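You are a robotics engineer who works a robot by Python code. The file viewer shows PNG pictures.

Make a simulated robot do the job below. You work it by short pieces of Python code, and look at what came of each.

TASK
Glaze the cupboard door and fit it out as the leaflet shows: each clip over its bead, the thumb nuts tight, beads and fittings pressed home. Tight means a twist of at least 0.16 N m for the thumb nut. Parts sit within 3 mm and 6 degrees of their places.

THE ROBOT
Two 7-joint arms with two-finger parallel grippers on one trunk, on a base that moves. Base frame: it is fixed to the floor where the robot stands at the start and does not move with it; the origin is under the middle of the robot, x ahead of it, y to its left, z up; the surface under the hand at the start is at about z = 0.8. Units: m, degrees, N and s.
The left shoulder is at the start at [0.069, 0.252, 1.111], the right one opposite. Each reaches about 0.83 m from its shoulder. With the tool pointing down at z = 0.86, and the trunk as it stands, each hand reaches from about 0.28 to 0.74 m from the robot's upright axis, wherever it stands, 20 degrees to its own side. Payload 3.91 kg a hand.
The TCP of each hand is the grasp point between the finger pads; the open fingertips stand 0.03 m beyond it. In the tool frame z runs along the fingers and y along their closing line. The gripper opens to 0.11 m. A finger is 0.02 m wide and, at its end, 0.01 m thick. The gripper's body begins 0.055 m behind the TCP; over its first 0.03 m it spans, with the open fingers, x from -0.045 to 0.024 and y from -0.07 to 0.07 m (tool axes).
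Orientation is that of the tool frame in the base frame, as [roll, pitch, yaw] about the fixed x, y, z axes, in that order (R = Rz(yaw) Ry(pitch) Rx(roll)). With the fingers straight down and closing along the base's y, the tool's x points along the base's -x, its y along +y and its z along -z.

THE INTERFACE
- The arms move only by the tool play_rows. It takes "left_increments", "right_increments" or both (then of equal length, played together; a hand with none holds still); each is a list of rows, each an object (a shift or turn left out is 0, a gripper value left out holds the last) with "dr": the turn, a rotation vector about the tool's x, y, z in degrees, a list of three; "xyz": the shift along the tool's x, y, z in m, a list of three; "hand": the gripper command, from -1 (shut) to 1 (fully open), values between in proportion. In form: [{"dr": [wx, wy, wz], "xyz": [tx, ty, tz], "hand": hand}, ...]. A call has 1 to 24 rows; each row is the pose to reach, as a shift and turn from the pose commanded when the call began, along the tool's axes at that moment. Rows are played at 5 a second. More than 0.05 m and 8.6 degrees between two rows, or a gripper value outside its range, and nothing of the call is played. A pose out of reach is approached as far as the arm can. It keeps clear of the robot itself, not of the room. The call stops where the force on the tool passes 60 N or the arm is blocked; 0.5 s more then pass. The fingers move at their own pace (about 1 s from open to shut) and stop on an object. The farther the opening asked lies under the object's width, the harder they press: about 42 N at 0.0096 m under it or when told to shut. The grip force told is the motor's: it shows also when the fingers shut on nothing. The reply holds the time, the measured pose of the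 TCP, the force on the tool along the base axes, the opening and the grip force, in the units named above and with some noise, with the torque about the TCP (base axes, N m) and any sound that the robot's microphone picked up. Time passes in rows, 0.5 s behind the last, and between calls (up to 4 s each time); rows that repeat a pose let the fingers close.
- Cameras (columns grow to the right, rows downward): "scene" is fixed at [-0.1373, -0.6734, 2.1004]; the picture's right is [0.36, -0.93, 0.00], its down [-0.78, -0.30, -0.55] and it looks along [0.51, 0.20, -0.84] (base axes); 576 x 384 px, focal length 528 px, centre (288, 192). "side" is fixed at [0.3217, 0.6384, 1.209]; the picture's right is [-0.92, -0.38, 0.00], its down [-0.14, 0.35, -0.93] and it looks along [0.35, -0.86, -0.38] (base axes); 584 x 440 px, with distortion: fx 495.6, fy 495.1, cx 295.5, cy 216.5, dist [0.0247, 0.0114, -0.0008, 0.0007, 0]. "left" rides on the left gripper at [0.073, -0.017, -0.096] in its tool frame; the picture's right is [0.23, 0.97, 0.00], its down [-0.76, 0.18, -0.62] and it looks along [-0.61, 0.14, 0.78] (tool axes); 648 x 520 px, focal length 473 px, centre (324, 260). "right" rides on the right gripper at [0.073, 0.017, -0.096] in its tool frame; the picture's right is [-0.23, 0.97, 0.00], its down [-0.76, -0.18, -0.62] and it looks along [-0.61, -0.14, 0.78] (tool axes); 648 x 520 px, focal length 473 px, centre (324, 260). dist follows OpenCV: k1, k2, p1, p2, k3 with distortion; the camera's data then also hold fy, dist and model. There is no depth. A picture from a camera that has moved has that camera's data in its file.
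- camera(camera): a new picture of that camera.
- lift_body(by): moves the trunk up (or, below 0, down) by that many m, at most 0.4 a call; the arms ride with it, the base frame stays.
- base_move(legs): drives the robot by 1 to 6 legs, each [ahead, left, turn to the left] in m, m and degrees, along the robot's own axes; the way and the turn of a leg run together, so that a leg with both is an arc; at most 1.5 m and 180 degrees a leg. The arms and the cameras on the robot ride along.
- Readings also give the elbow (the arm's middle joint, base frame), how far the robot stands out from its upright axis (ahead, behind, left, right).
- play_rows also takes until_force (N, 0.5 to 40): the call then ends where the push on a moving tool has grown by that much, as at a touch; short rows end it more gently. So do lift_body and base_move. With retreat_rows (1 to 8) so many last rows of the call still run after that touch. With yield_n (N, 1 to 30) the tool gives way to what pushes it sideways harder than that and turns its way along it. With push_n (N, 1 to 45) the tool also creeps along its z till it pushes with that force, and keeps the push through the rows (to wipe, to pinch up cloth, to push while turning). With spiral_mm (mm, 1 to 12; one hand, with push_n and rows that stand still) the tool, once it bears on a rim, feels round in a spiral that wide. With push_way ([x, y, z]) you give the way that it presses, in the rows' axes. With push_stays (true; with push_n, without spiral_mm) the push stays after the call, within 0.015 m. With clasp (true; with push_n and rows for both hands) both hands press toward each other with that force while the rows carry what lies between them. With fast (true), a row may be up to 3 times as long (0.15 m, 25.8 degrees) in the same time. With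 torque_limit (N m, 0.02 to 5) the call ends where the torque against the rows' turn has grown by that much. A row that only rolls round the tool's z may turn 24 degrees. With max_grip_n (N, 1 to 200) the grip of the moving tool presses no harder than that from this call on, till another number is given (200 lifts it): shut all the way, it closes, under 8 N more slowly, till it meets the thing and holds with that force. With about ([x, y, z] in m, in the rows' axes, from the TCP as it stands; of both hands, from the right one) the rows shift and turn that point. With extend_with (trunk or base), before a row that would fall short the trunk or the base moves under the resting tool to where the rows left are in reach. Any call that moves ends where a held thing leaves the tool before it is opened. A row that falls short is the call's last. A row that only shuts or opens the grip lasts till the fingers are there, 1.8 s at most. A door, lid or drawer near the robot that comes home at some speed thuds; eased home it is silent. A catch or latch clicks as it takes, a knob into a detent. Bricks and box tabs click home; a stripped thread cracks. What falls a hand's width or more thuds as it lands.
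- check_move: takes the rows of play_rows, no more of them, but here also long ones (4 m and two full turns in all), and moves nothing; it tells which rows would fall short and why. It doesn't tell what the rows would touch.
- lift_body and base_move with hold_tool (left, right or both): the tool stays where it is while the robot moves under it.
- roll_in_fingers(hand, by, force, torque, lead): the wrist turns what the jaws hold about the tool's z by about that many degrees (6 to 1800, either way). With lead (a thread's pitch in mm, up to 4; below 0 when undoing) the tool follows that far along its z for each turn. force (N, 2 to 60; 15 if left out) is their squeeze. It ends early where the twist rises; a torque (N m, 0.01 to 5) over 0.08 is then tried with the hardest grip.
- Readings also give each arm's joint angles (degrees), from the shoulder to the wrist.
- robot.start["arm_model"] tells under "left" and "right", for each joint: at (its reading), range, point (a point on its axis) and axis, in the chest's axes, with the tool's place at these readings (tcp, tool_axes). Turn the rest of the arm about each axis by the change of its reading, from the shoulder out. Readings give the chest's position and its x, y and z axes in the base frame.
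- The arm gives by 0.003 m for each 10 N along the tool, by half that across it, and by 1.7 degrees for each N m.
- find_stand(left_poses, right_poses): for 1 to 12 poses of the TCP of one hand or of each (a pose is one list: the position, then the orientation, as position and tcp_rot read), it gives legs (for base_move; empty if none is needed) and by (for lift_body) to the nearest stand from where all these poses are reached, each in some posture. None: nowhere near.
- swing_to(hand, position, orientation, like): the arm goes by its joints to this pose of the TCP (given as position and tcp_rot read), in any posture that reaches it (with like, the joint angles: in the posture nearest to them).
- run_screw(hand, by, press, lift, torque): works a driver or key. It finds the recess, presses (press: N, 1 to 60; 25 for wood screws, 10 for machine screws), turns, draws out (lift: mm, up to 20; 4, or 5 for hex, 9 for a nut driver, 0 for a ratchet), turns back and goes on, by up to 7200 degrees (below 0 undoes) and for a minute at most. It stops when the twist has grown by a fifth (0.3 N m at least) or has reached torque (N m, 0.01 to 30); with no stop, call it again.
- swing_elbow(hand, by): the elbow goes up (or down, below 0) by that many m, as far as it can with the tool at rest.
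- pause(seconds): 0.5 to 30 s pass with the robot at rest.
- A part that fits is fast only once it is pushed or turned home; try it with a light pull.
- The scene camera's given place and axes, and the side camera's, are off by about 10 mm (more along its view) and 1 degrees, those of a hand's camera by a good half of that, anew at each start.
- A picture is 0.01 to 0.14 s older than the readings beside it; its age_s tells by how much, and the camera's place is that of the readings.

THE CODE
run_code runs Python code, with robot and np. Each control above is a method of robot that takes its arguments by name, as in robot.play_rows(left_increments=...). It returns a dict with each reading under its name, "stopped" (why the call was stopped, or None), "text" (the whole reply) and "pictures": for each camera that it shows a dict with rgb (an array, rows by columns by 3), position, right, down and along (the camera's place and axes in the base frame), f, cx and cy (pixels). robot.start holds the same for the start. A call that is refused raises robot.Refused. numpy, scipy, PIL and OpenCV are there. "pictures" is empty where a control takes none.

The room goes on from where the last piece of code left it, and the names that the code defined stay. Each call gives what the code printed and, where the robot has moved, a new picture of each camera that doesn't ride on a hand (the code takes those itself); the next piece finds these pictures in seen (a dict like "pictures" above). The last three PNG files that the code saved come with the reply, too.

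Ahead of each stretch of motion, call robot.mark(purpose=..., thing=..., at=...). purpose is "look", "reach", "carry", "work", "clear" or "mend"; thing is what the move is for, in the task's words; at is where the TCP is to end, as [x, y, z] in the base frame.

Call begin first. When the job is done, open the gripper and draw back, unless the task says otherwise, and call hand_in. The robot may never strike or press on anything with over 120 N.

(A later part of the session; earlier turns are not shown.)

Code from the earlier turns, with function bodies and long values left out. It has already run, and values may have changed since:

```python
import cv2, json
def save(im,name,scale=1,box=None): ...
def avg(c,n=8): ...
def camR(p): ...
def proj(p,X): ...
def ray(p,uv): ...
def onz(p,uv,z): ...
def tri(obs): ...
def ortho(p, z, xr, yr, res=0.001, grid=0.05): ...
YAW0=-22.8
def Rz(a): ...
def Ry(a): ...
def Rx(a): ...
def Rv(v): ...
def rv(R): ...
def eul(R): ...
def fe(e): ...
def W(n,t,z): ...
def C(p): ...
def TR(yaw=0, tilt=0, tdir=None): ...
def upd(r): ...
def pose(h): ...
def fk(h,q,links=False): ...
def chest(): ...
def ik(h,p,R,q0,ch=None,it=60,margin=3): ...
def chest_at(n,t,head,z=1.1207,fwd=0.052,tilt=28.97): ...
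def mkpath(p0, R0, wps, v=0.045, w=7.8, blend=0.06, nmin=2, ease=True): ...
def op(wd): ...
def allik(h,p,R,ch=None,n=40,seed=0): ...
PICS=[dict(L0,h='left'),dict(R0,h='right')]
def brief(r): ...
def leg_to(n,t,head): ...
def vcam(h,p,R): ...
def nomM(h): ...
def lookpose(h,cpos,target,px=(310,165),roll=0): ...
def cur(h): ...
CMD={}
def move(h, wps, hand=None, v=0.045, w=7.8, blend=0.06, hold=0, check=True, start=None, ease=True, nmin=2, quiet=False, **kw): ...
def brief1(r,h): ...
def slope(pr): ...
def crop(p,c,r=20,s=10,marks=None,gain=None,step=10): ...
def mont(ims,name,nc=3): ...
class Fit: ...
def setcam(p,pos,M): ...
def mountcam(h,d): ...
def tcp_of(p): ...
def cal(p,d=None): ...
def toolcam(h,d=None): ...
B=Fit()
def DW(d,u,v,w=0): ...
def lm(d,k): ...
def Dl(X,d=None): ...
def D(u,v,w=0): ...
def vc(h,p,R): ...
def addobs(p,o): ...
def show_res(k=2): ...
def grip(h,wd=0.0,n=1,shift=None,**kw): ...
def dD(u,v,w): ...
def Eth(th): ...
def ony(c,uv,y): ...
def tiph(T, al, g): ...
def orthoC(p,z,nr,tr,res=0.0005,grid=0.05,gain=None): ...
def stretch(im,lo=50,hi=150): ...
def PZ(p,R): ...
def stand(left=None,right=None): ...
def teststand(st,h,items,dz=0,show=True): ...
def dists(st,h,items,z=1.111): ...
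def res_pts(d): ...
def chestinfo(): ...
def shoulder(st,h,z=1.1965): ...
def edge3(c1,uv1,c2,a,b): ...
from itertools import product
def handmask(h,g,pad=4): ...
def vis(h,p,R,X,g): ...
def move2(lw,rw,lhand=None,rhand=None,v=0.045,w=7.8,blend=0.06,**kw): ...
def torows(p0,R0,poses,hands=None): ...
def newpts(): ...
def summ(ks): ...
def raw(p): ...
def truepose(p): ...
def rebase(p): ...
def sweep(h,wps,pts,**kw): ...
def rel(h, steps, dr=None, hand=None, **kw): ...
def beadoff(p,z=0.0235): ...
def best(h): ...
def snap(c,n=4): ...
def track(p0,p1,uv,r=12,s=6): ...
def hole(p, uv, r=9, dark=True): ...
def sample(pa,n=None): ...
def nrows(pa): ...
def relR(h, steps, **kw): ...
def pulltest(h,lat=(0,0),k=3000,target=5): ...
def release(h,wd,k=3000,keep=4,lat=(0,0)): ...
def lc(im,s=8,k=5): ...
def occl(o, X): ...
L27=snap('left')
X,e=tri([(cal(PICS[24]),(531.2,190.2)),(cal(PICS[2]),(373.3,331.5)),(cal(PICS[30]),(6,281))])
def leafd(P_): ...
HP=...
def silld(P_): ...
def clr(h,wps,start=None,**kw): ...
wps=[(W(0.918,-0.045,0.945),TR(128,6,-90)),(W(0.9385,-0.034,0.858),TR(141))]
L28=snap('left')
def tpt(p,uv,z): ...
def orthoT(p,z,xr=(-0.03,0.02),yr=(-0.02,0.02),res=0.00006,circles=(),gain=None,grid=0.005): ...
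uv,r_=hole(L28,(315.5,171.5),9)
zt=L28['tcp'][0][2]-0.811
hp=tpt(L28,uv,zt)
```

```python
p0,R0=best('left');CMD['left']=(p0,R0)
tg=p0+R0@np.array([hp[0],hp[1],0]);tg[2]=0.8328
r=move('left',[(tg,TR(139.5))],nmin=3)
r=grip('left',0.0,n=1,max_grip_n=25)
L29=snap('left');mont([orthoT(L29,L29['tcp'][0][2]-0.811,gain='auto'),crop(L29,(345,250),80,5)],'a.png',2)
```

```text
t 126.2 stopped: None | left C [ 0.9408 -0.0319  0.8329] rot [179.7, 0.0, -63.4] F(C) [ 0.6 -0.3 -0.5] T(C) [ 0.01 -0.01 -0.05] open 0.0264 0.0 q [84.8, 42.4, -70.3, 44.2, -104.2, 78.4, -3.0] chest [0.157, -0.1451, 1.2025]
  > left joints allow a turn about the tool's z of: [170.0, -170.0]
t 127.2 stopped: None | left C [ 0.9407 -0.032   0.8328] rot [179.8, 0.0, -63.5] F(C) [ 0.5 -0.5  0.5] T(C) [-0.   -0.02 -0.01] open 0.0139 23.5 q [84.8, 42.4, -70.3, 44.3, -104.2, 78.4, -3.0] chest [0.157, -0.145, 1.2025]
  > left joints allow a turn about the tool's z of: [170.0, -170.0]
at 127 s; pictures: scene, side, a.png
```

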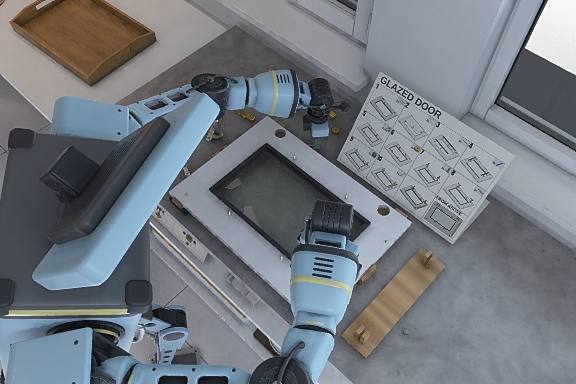

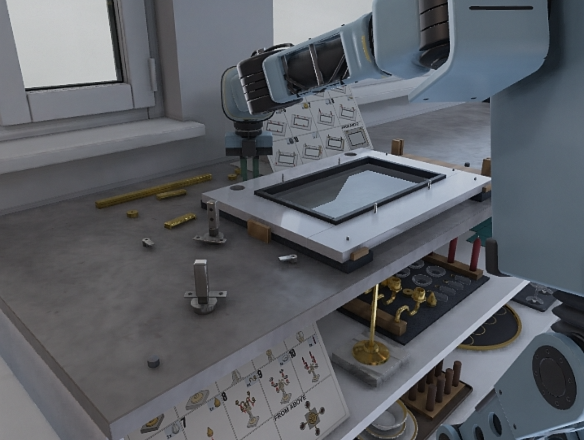

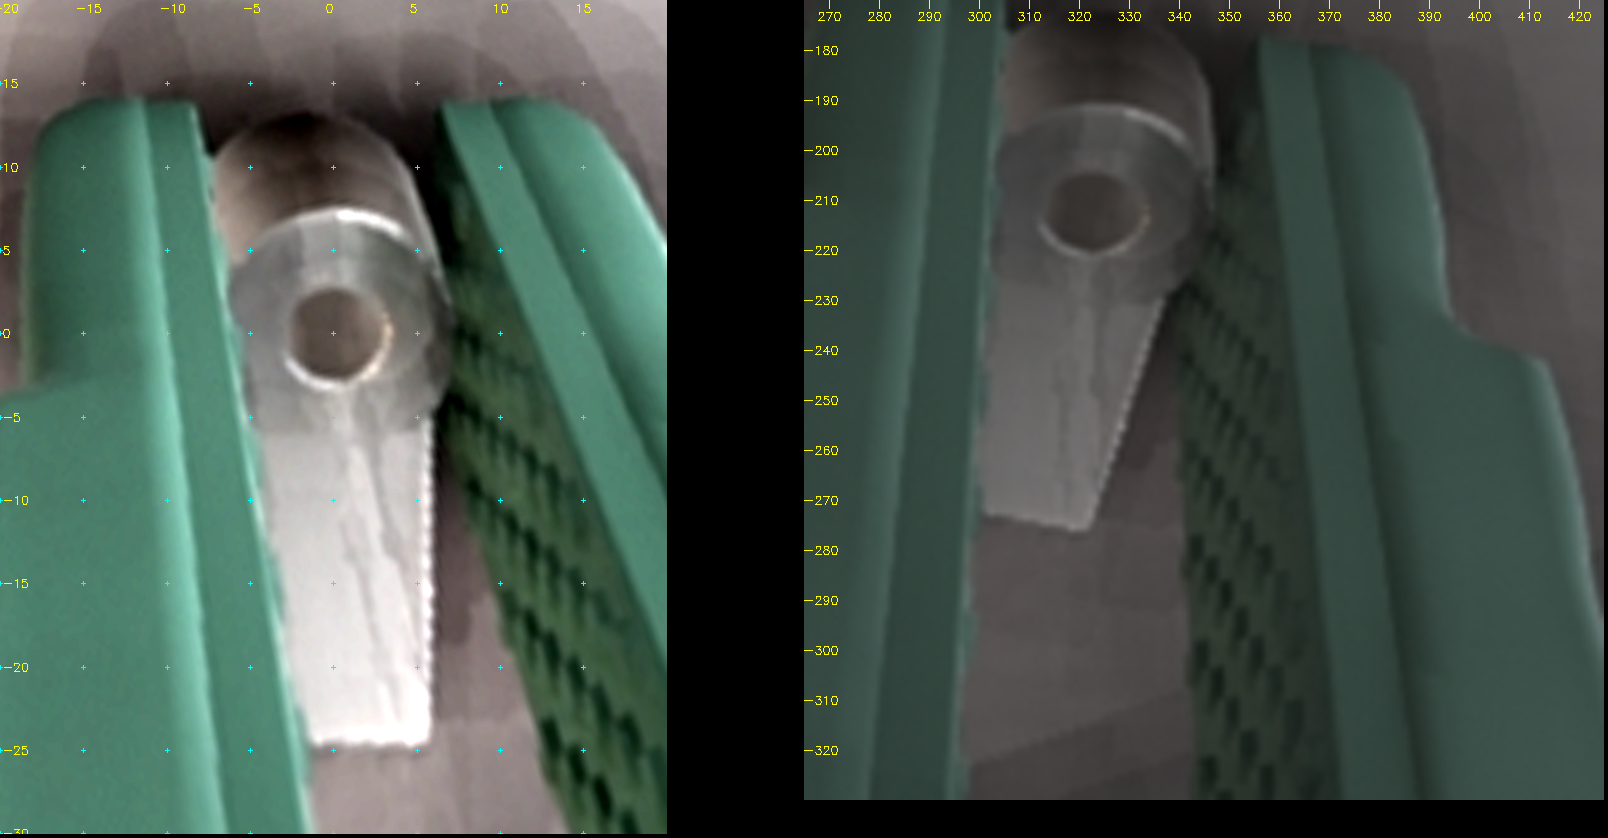

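```python
STUD={'FR':(0.137,-0.10),'FL':(0.137,0.10),'NR':(-0.137,-0.10),'NL':(-0.137,0.10)}
R21=snap('right');D16=snap('side',8)
ims=[]
for p,k in((L27,'FR'),(R21,'NR'),(R21,'FR'),(PICS[24],'FR'),(PICS[24],'FL'),(PICS[24],'NR'),(PICS[7],'NL'),(PICS[7],'FL'),(D16,'NL'),(D16,'NR'),(D16,'FL'),(D16,'FR')):
    m=proj(cal(p),np.array([D(*STUD[k],0),D(*STUD[k],0.02)]));ims.append(crop(p,m.mean(0),18,10,marks=m,gain='auto',step=5))
mont(ims,'a.png',4)
```

```text
at 127 s; pictures: a.png
```

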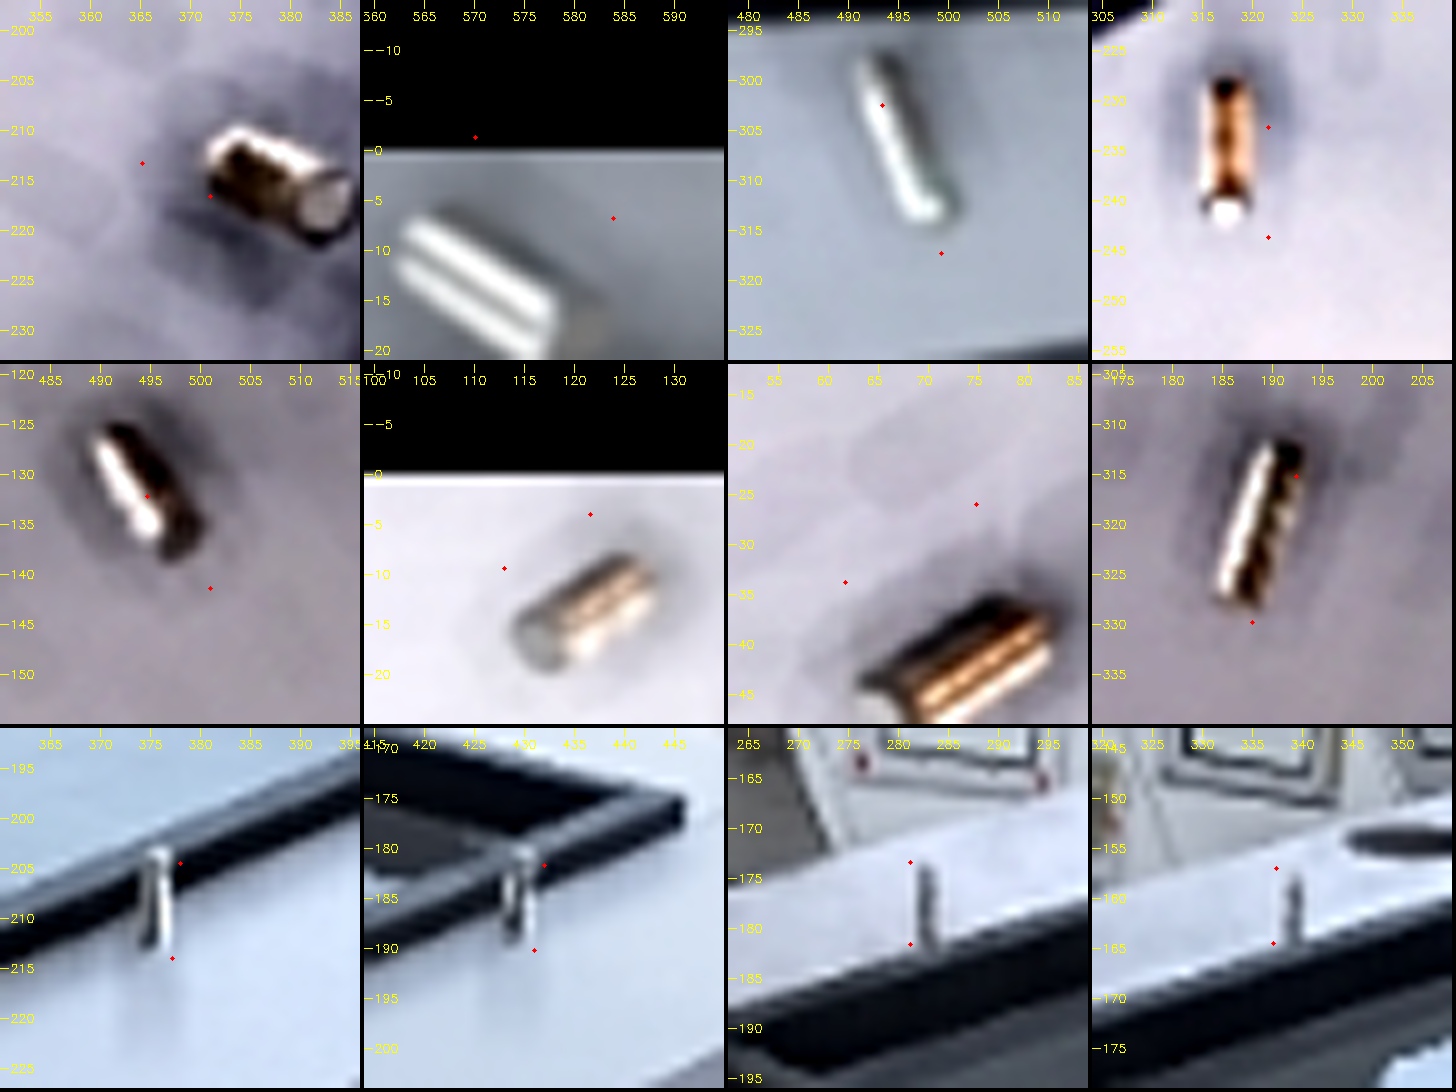

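```python
for p,k,uv,w_ in((L27,'FR',(383.0,217.3),0.02),(L27,'FRb',(375,213.2),0),(R21,'NR',(580.3,17.8),0.02),(R21,'FR',(498.3,312.3),0.02),(PICS[24],'FR',(317.3,241.2),0.02),(PICS[24],'FL',(497.5,136),0.02),(PICS[24],'NR',(116.8,16.3),0.02),(PICS[7],'NL',(66,46.3),0.02),(D16,'NL',(375.8,203.3),0.02),(D16,'FR',(339.4,157.7),0.02)):
    print(p.get('i'),k,Dl(onz(cal(p),uv,D(0,0,w_)[2])).round(4))
print(Dl(tri([(cal(L27),(383.0,217.3)),(cal(R21),(498.3,312.3)),(cal(PICS[24]),(317.3,241.2))])[0]))
wps=[(CMD['left'][0]+[0,0,0.06],TR(141)),(D(0.155,-0.02,0.085),TR(168)),(D(0.131,-0.10,0.0695),TR(180))]
clr('left',wps);sweep('left',wps,[(0,0,0.033),(-0.025,0,0.024)])
```

```text
68 FR [ 0.1304 -0.1009  0.02  ]
68 FRb [ 0.1308 -0.1013  0.    ]
71 NR [-0.131  -0.1003  0.02  ]
71 FR [ 0.1296 -0.1023  0.02  ]
24 FR [ 0.1317 -0.1017  0.02  ]
24 FL [0.1303 0.0994 0.02  ]
24 NR [-0.1322 -0.1015  0.02  ]
7 NL [-0.1296  0.0993  0.02  ]
None NL [-0.1301  0.0978  0.02  ]
None FR [ 0.1293 -0.0987  0.02  ]
[ 0.1308 -0.1015  0.0199]
min leaflet (np.float64(0.42), 0.021) min sill/wall (np.float64(0.42), 0.088) rows 9
0.42 [[0.94, -0.032, 0.825], [0.921, -0.016, 0.834]]
1.11 [[0.927, -0.052, 0.857], [0.906, -0.038, 0.866]]
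1.41 [[0.906, -0.085, 0.872], [0.884, -0.073, 0.881]]
1.68 [[0.883, -0.119, 0.88], [0.86, -0.11, 0.889]]
1.96 [[0.863, -0.156, 0.884], [0.839, -0.15, 0.893]]
2.43 [[0.846, -0.195, 0.883], [0.821, -0.192, 0.892]]
2.78 [[0.838, -0.222, 0.878], [0.813, -0.221, 0.887]]
2.95 [[0.833, -0.236, 0.875], [0.808, -0.236, 0.884]]
3.0 [[0.832, -0.24, 0.874], [0.807, -0.24, 0.883]]
at 127 s; pictures: none, as the robot has not moved
```

```python
STUD={'FR':(0.1305,-0.1012),'FL':(0.1305,0.1002),'NR':(-0.1305,-0.1012),'NL':(-0.1305,0.1002)}
wps=[(CMD['left'][0]+[0,0,0.06],TR(141)),(D(0.155,-0.02,0.085),TR(168)),(D(*STUD['FR'],0.0695),TR(180))]
robot.mark(purpose='carry',thing='clip',at=[float(x) for x in D(*STUD['FR'],0.033)])
r=move('left',wps)
L30=snap('left');zs=L30['tcp'][0][2]-D(0,0,0.02)[2];print(Dl(L30['tcp'][0]),zs)
mont([orthoT(L30,0.0218,gain='auto'),orthoT(L30,zs,xr=(-0.015,0.025),gain='auto',circles=[(0,0,0.0025)]),orthoT(L30,zs+0.02,xr=(-0.02,0.02),gain='auto',circles=[(0,0,0.0025)])],'a.png',3)
```

```text
t 129.5 stopped: None | left C [ 0.8339 -0.2429  0.9064] rot [179.8, -0.1, -23.0] F(C) [-0.5 -0.3  0.6] T(C) [ 0.01 -0.01 -0.01] open 0.0139 22.6 q [91.6, 25.2, -70.0, 55.8, -110.3, 89.9, 64.8] chest [0.157, -0.1451, 1.2025]
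  > left joints allow a turn about the tool's z of: [230.0, -110.0]
[ 0.132  -0.1029  0.0684] 0.048354811575463286
at 129 s; pictures: scene, side
```

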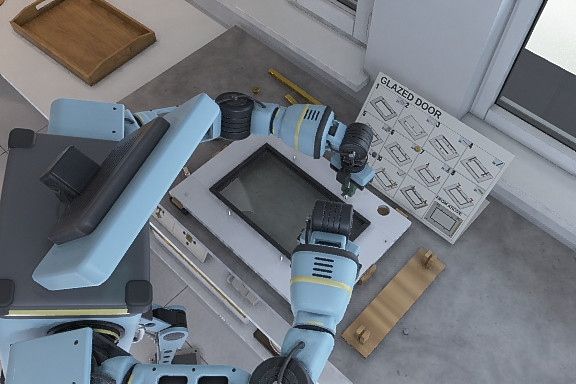

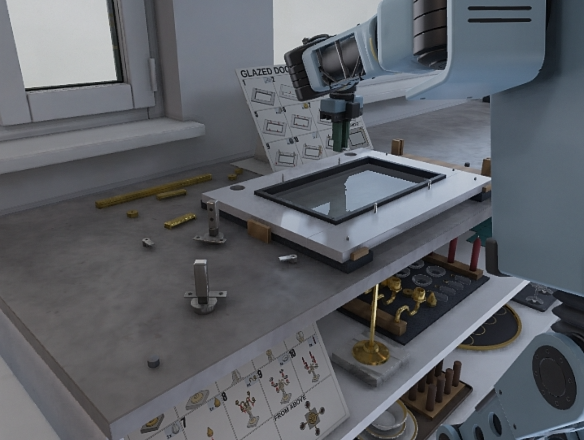

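```python
mont([orthoT(L30,0.0218,gain='auto',yr=(-0.015,0.015)),orthoT(L30,zs,xr=(-0.015,0.025),yr=(-0.015,0.015),gain='auto',circles=[(0,0,0.0025)]),orthoT(L30,zs+0.02,xr=(-0.02,0.02),yr=(-0.015,0.015),gain='auto',circles=[(0,0,0.0025)])],'a.png',3)
save(L30,'b.png',1.5)
```

```text
at 129 s; pictures: a.png, b.png
```

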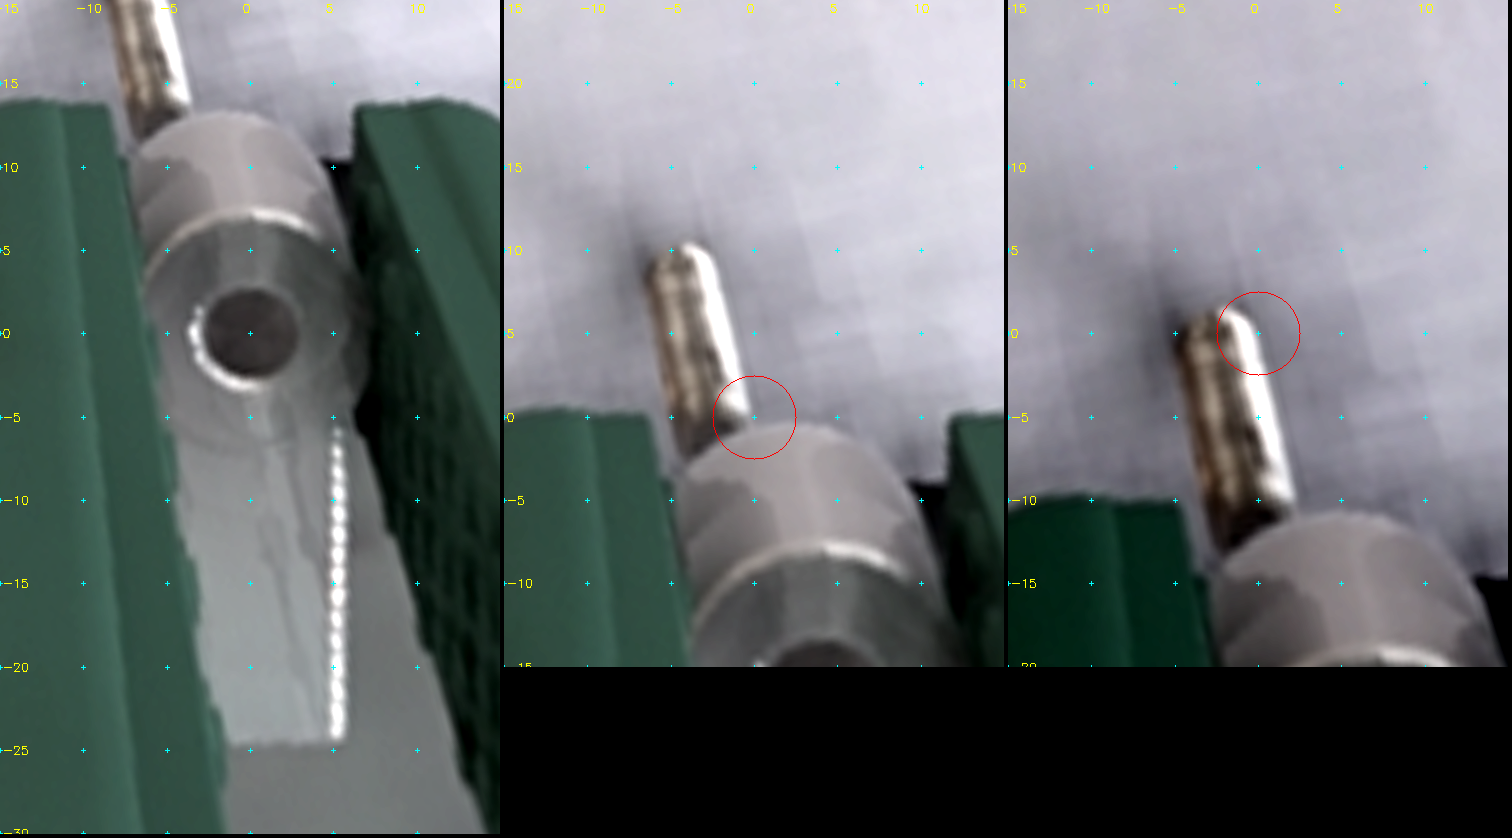

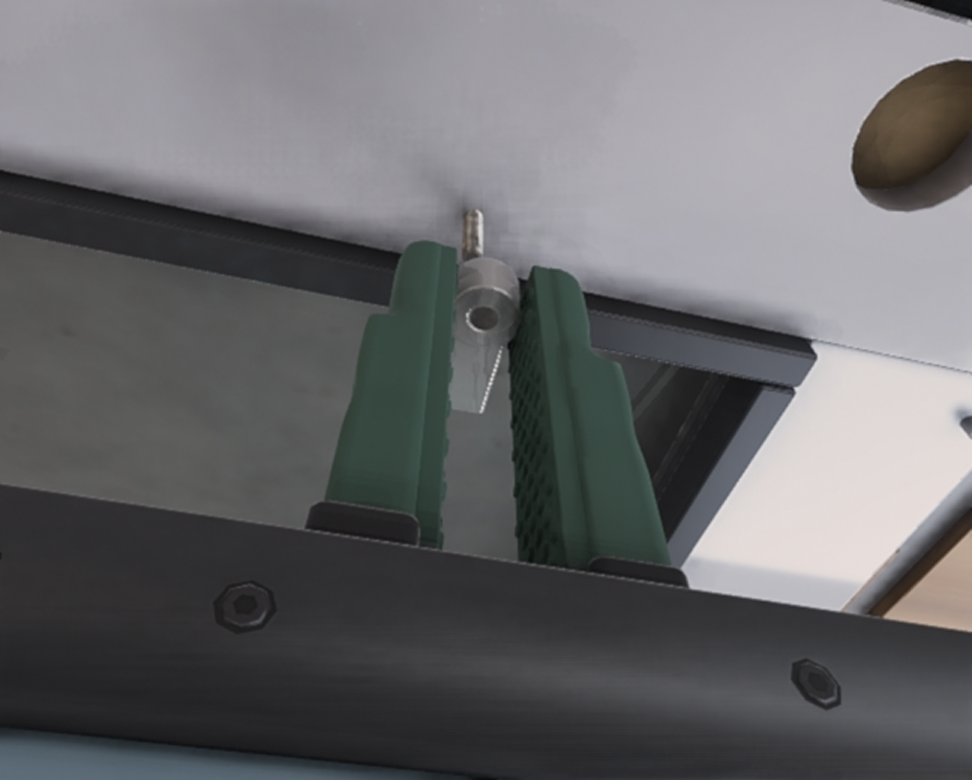

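```python
def lower(h,dx,dy,zs,uf=4,dr=None,**kw):
    rows=[{'xyz':[float(dx),float(dy),float(z)]} for z in zs]
    if dr is not None:
        for row in rows: row['dr']=[float(x) for x in dr]
    if uf: kw['until_force']=uf
    r=robot.play_rows(**{h+'_increments':rows},**kw);brief1(r,h);CMD[h]=best(h);print('   door-local',Dl(CMD[h][0]).round(4));return r
r=lower('left',-0.0013,-0.0025,[0.006,0.011,0.014,0.017,0.020,0.025,0.030,0.034,0.0365,0.038])
L31=snap('left');mont([orthoT(L31,0.0218,gain='auto',yr=(-0.015,0.015)),crop(L31,(345,230),100,4)],'a.png',2)
```

```text
t 131.2 stopped: stopped in row 6 (left hand): the force on the tool changed by as much as was asked; the commanded pose now lies on the row's line, as far along as the tool got | left C [ 0.8294 -0.24    0.8938] rot [179.8, -0.1, -23.1] F(C) [0.4 0.1 0. ] T(C) [-0.   -0.02  0.  ] open 0.0139 22.9 q [90.2, 25.6, -70.3, 56.4, -110.7, 88.7, 65.1] chest [0.1569, -0.145, 1.2024]
  > left joints allow a turn about the tool's z of: [240.0, -110.0]
  > stopped in row 6 (left hand): the force on the tool changed by as much as was asked; the commanded pose now lies on the row's line, as far along as the tool got
   door-local [ 0.1286 -0.0996  0.0551]
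at 131 s; pictures: scene, side, a.png
```

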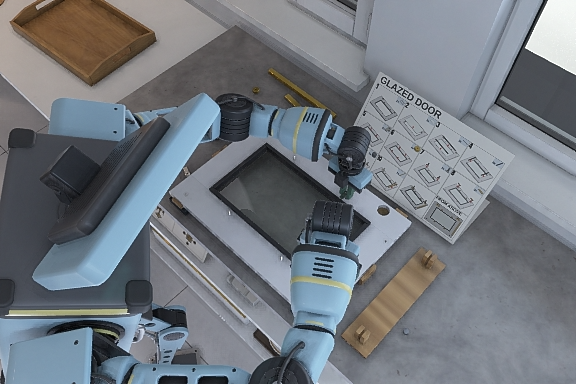

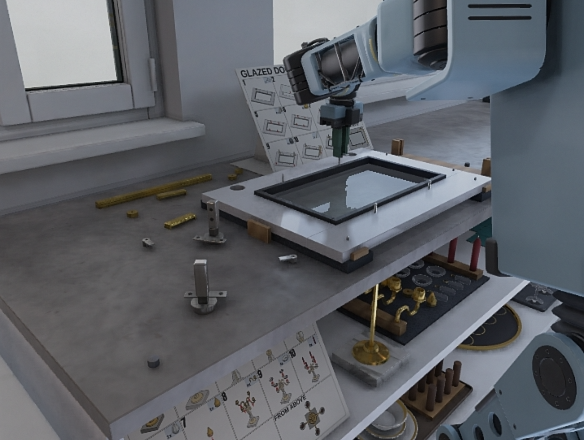

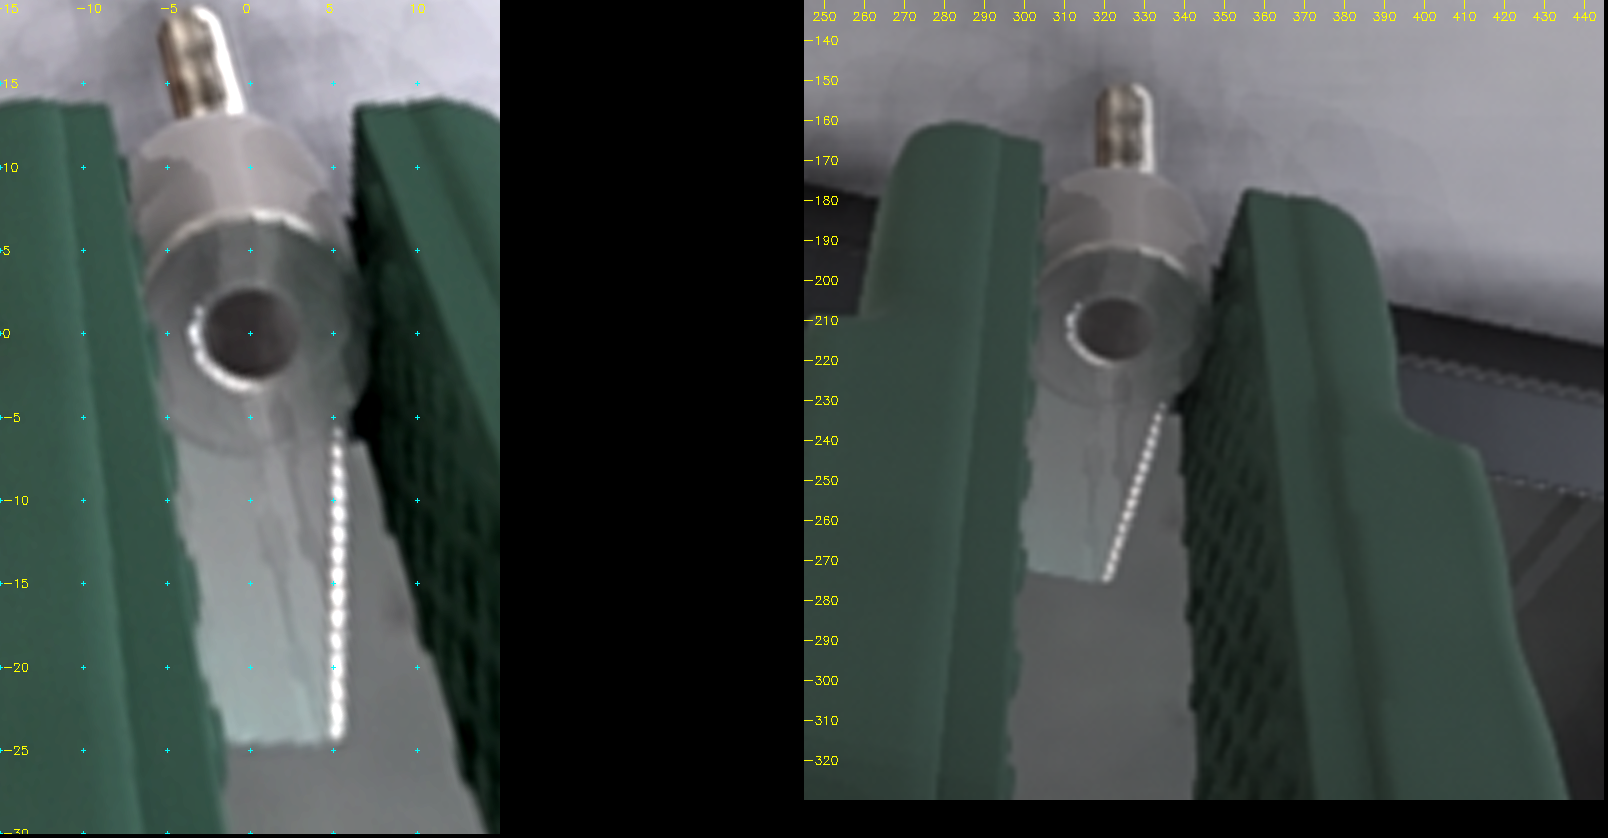

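```python
print([Dl(cur('left')[0]).round(4) for _ in range(3)],Dl(pose('left')[0]))
mont([orthoT(L31,z,xr=(-0.012,0.008),yr=(-0.008,0.008),res=0.00003,gain='auto',circles=[(0,0,0.0025)]) for z in(0.054,0.056)],'a.png',2)
```

```text
[array([ 0.129 , -0.0994,  0.0539]), array([ 0.129 , -0.0994,  0.0539]), array([ 0.129 , -0.0994,  0.0539])] [ 0.1283 -0.0998  0.0562]
at 131 s; pictures: a.png
```

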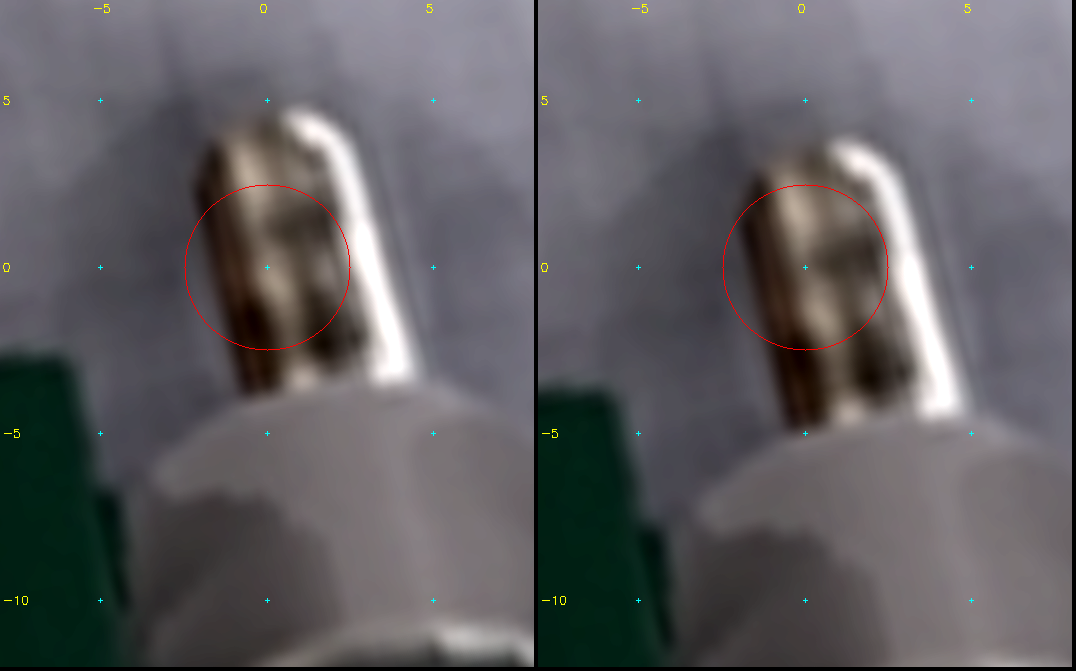

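```python
r=lower('left',0.0017,0.0003,[-0.0003,0.0,0.002,0.005,0.010,0.015,0.019,0.022,0.024],uf=5)
L32=snap('left');w_=Dl(L32['tcp'][0])[2]
mont([orthoT(L32,0.0218,gain='auto',yr=(-0.015,0.015)),orthoT(L32,w_,xr=(-0.012,0.008),yr=(-0.008,0.008),res=0.00003,gain='auto',circles=[(0,0,0.0025)])],'a.png',2)
```

```text
t 133.8 stopped: stopped in row 9 (left hand): the force on the tool changed by as much as was asked; the commanded pose now lies on the row's line, as far along as the tool got | left C [ 0.8329 -0.2404  0.8708] rot [179.8, -0.1, -23.1] F(C) [ 0.  -0.5  0. ] T(C) [-0.01 -0.02 -0.01] open 0.0139 22.6 q [89.0, 24.3, -70.8, 53.2, -111.3, 86.2, 63.5] chest [0.1569, -0.145, 1.2024]
  > left joints allow a turn about the tool's z of: [230.0, -110.0]
  > stopped in row 9 (left hand): the force on the tool changed by as much as was asked; the commanded pose now lies on the row's line, as far along as the tool got
   door-local [ 0.1315 -0.1002  0.033 ]
at 134 s; pictures: scene, side, a.png
```

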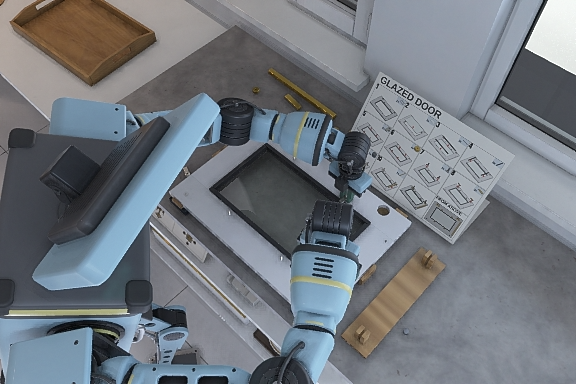

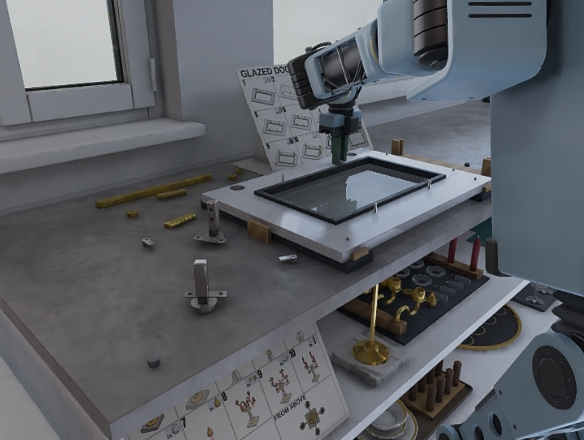

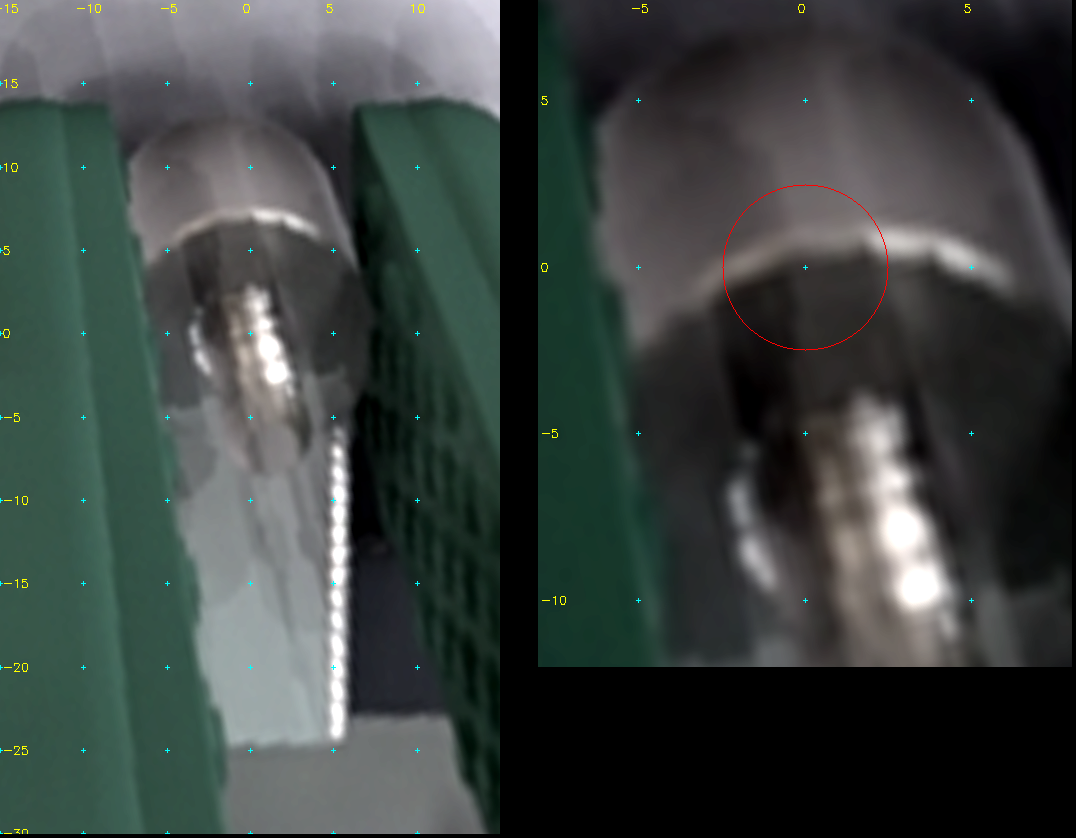

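```python
robot.mark(purpose='clear',thing='clip',at=[float(x) for x in CMD['left'][0]+[0,0,0.05]])
r=grip('left',0.026)
c2=C(B.v['c2']);print(c2)
wps=[(CMD['left'][0]+[0,0,0.055],TR(180)),(W(0.83,0.27,0.925),TR(179)),(W(c2[0],c2[1],0.858),TR(178))]
robot.mark(purpose='reach',thing='clip',at=[float(x) for x in W(c2[0],c2[1],0.833)])
r=move('left',wps)
L33=snap('left');zt=L33['tcp'][0][2]-0.811
R22=snap('right')
mont([orthoT(L33,zt,gain='auto'),orthoC(cal(R22),0.8484,(0.79,0.86),(-0.27,-0.21),0.0001,grid=0.01)],'a.png',2);save(L33,'b.png',1.3)
```

```text
t 134.6 stopped: None | left C [ 0.8328 -0.2404  0.8708] rot [179.8, -0.2, -23.1] F(C) [-0.3 -0.1 -0.1] T(C) [ 0.03  0.01 -0.01] open 0.026 0.1 q [89.0, 24.3, -70.8, 53.2, -111.3, 86.2, 63.5] chest [0.157, -0.1451, 1.2025]
  > left joints allow a turn about the tool's z of: [230.0, -110.0]
[0.8276 0.3165 0.8103]
t 138.4 stopped: None | left C [0.8275 0.3164 0.8598] rot [-179.8, 0.2, -24.6] F(C) [-0.4  0.5 -0.5] T(C) [ 0.01  0.04 -0.01] open 0.026 0.0 q [61.2, 97.1, -75.1, 82.8, -79.1, 57.8, 19.1] chest [0.157, -0.1451, 1.2025]
  > left joints allow a turn about the tool's z of: [190.0, -150.0]
at 138 s; pictures: scene, side, a.png, b.png
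```

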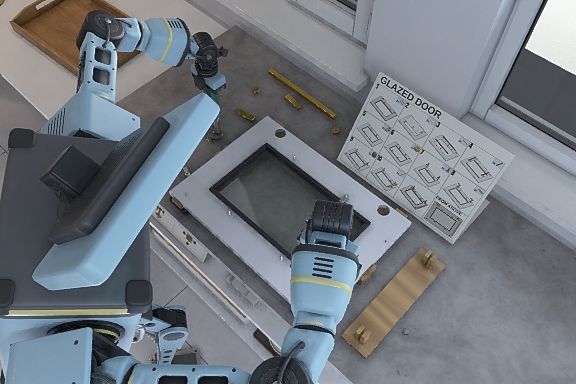

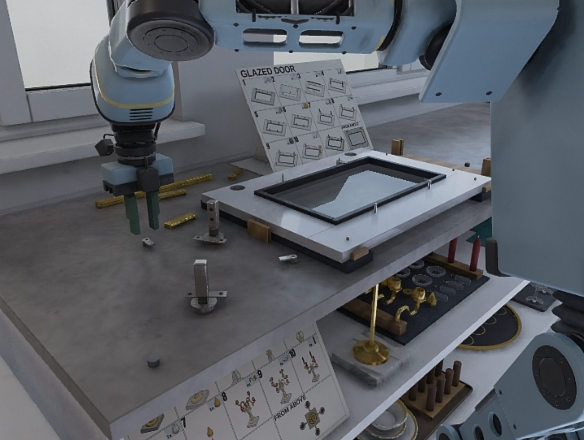

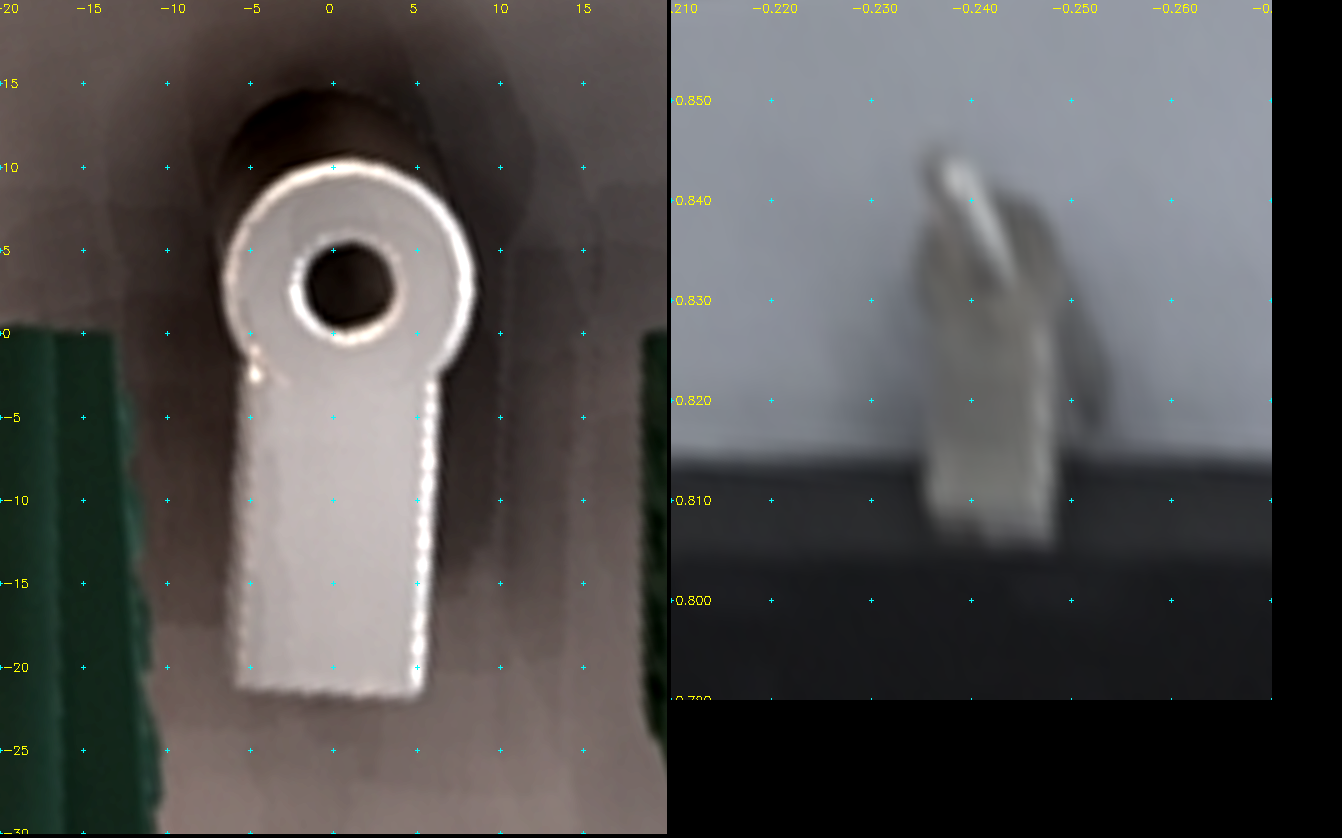

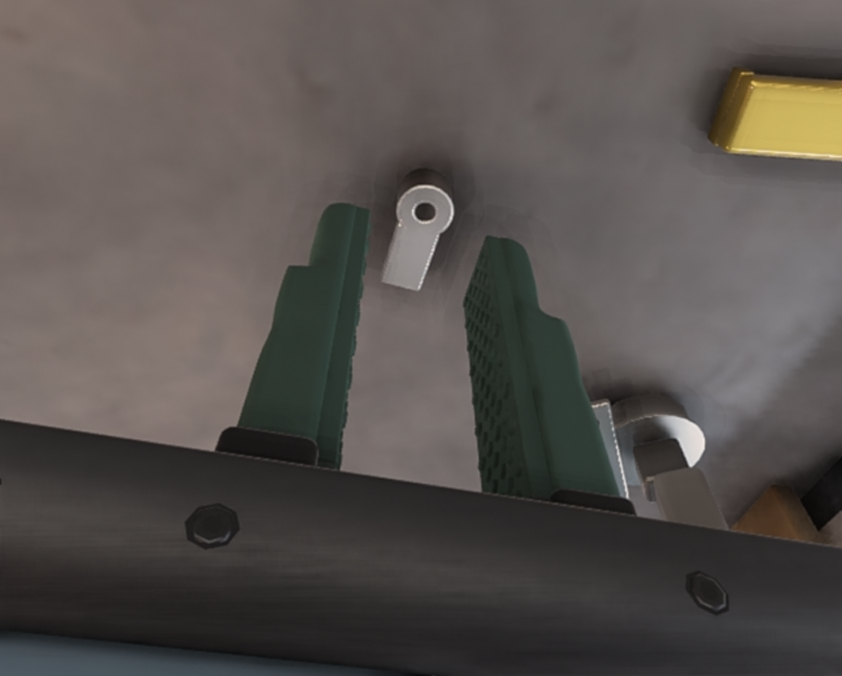

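```python
def pick(h,pic,xy,z,R,gn=25,nmin=3):
    p0,R0=pic['tcp'];tg=p0+R0@np.array([xy[0],xy[1],0]);tg[2]=z
    r=move(h,[(tg,R)],nmin=nmin)
    r=grip(h,0.0,n=1,max_grip_n=gn);return r
r=pick('left',L33,(0.0028,0.001),0.8328,TR(175.3))
assert 0.012<r['left_opening']<0.016
L34=snap('left')
wps=[(CMD['left'][0]+[0,0,0.075],TR(176)),(D(0.13,0.20,0.085),TR(180)),(D(*STUD['FL'],0.061),TR(180))]
sweep('left',wps,[(0,0,0.033),(-0.025,0,0.024)])
robot.mark(purpose='carry',thing='clip',at=[float(x) for x in D(*STUD['FL'],0.033)])
r=move('left',wps,hold=1)
def studview(pic,ztop=0.0218,name='a.png'):
    w_=Dl(pic['tcp'][0])[2];print('tcp',Dl(pic['tcp'][0]).round(4),'cmd',Dl(CMD[pic['h']][0]).round(4))
    mont([orthoT(pic,ztop,gain='auto',yr=(-0.015,0.015)),orthoT(pic,w_,xr=(-0.012,0.012),yr=(-0.01,0.01),res=0.00003,gain='auto',circles=[(0,0,0.0025)])],name,2)
L35=snap('left');studview(L35)
```

```text
t 139.2 stopped: None | left C [0.8281 0.3148 0.8354] rot [-179.9, 0.3, -27.3] F(C) [-0.  -0.4 -0.5] T(C) [ 0.01 -0.01  0.02] open 0.026 0.2 q [59.9, 94.1, -76.2, 79.7, -78.8, 55.4, 15.7] chest [0.157, -0.1451, 1.2025]
  > left joints allow a turn about the tool's z of: [180.0, -150.0]
t 140.2 stopped: None | left C [0.8281 0.3149 0.8354] rot [-179.9, 0.3, -27.3] F(C) [-0.2 -0.1  0.4] T(C) [ 0.02 -0.01  0.03] open 0.014 23.3 q [59.8, 94.1, -76.2, 79.8, -78.9, 55.4, 15.7] chest [0.157, -0.1451, 1.2025]
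  > left joints allow a turn about the tool's z of: [180.0, -150.0]
0.34 [[0.83, 0.316, 0.825], [0.805, 0.318, 0.834]]
1.01 [[0.83, 0.3, 0.862], [0.805, 0.301, 0.871]]
1.21 [[0.83, 0.261, 0.878], [0.805, 0.262, 0.887]]
1.38 [[0.83, 0.219, 0.88], [0.806, 0.22, 0.889]]
1.54 [[0.831, 0.176, 0.883], [0.806, 0.177, 0.892]]
1.71 [[0.831, 0.134, 0.885], [0.806, 0.134, 0.894]]
1.88 [[0.831, 0.091, 0.887], [0.806, 0.092, 0.896]]
2.11 [[0.832, 0.049, 0.884], [0.807, 0.049, 0.893]]
2.52 [[0.832, 0.007, 0.877], [0.807, 0.007, 0.886]]
2.81 [[0.832, -0.022, 0.87], [0.807, -0.022, 0.879]]
2.96 [[0.832, -0.036, 0.867], [0.807, -0.036, 0.876]]
3.0 [[0.832, -0.04, 0.866], [0.807, -0.04, 0.875]]
t 142.9 stopped: None | left C [ 0.8281 -0.0417  0.9003] rot [-180.0, 0.1, -22.7] F(C) [-0.6  0.6 -0.1] T(C) [-0.03  0.02  0.03] open 0.014 22.9 q [80.4, 59.0, -66.3, 89.2, -104.8, 87.8, 65.1] chest [0.1569, -0.1448, 1.2028]
  > left joints allow a turn about the tool's z of: [230.0, -110.0]
tcp [0.1274 0.0989 0.0629] cmd [0.1305 0.1002 0.061 ]
at 143 s; pictures: scene, side, a.png
```

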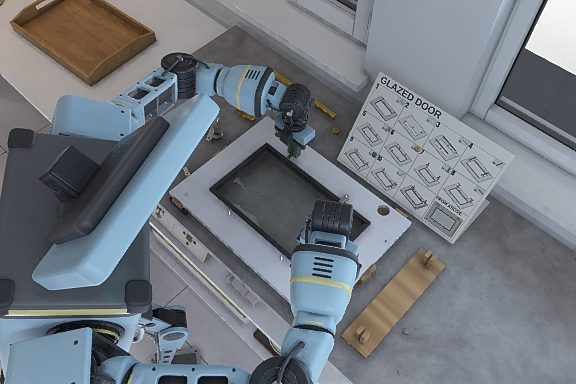

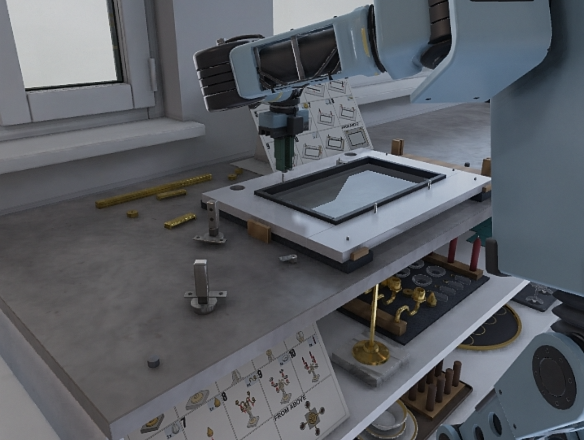

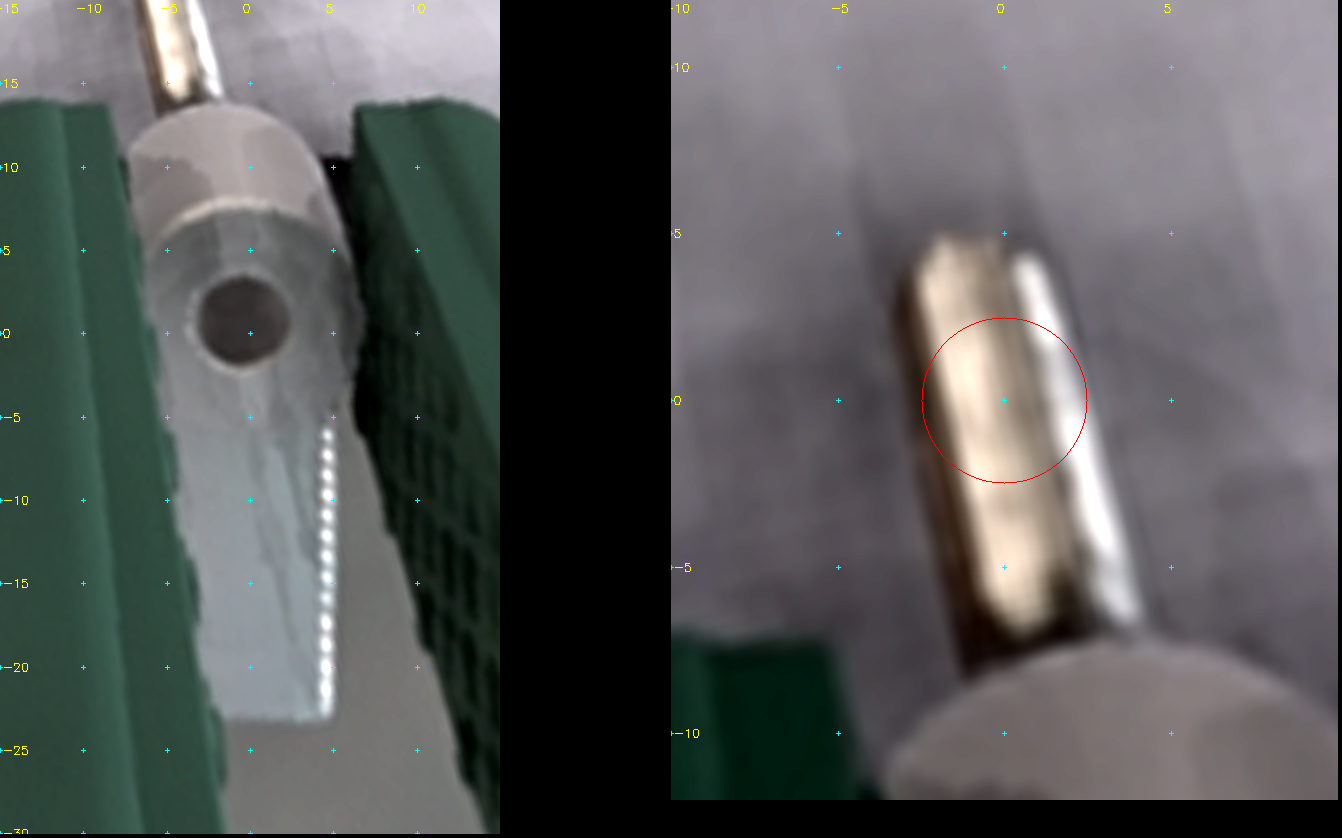

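```python
r=lower('left',0.0033,-0.001,[0.001,0.003,0.005,0.008,0.012,0.017,0.022,0.026,0.028,0.030],uf=5)
L36=snap('left');studview(L36,0.0244)
```

```text
t 145.4 stopped: stopped in row 10 (left hand): the force on the tool changed by as much as was asked; the commanded pose now lies on the row's line, as far along as the tool got | left C [ 0.8333 -0.0395  0.8745] rot [179.9, 0.2, -22.7] F(C) [-2.6 -1.5  0.1] T(C) [-0.02  0.06 -0.02] open 0.014 22.1 q [78.3, 57.9, -66.9, 86.3, -105.9, 84.7, 63.4] chest [0.1565, -0.145, 1.2028]
  > left joints allow a turn about the tool's z of: [230.0, -110.0]
  > stopped in row 10 (left hand): the force on the tool changed by as much as was asked; the commanded pose now lies on the row's line, as far along as the tool got
   door-local [0.132  0.1007 0.0373]
tcp [0.132  0.1007 0.0373] cmd [0.132  0.1007 0.0373]
at 145 s; pictures: scene, side, a.png
```

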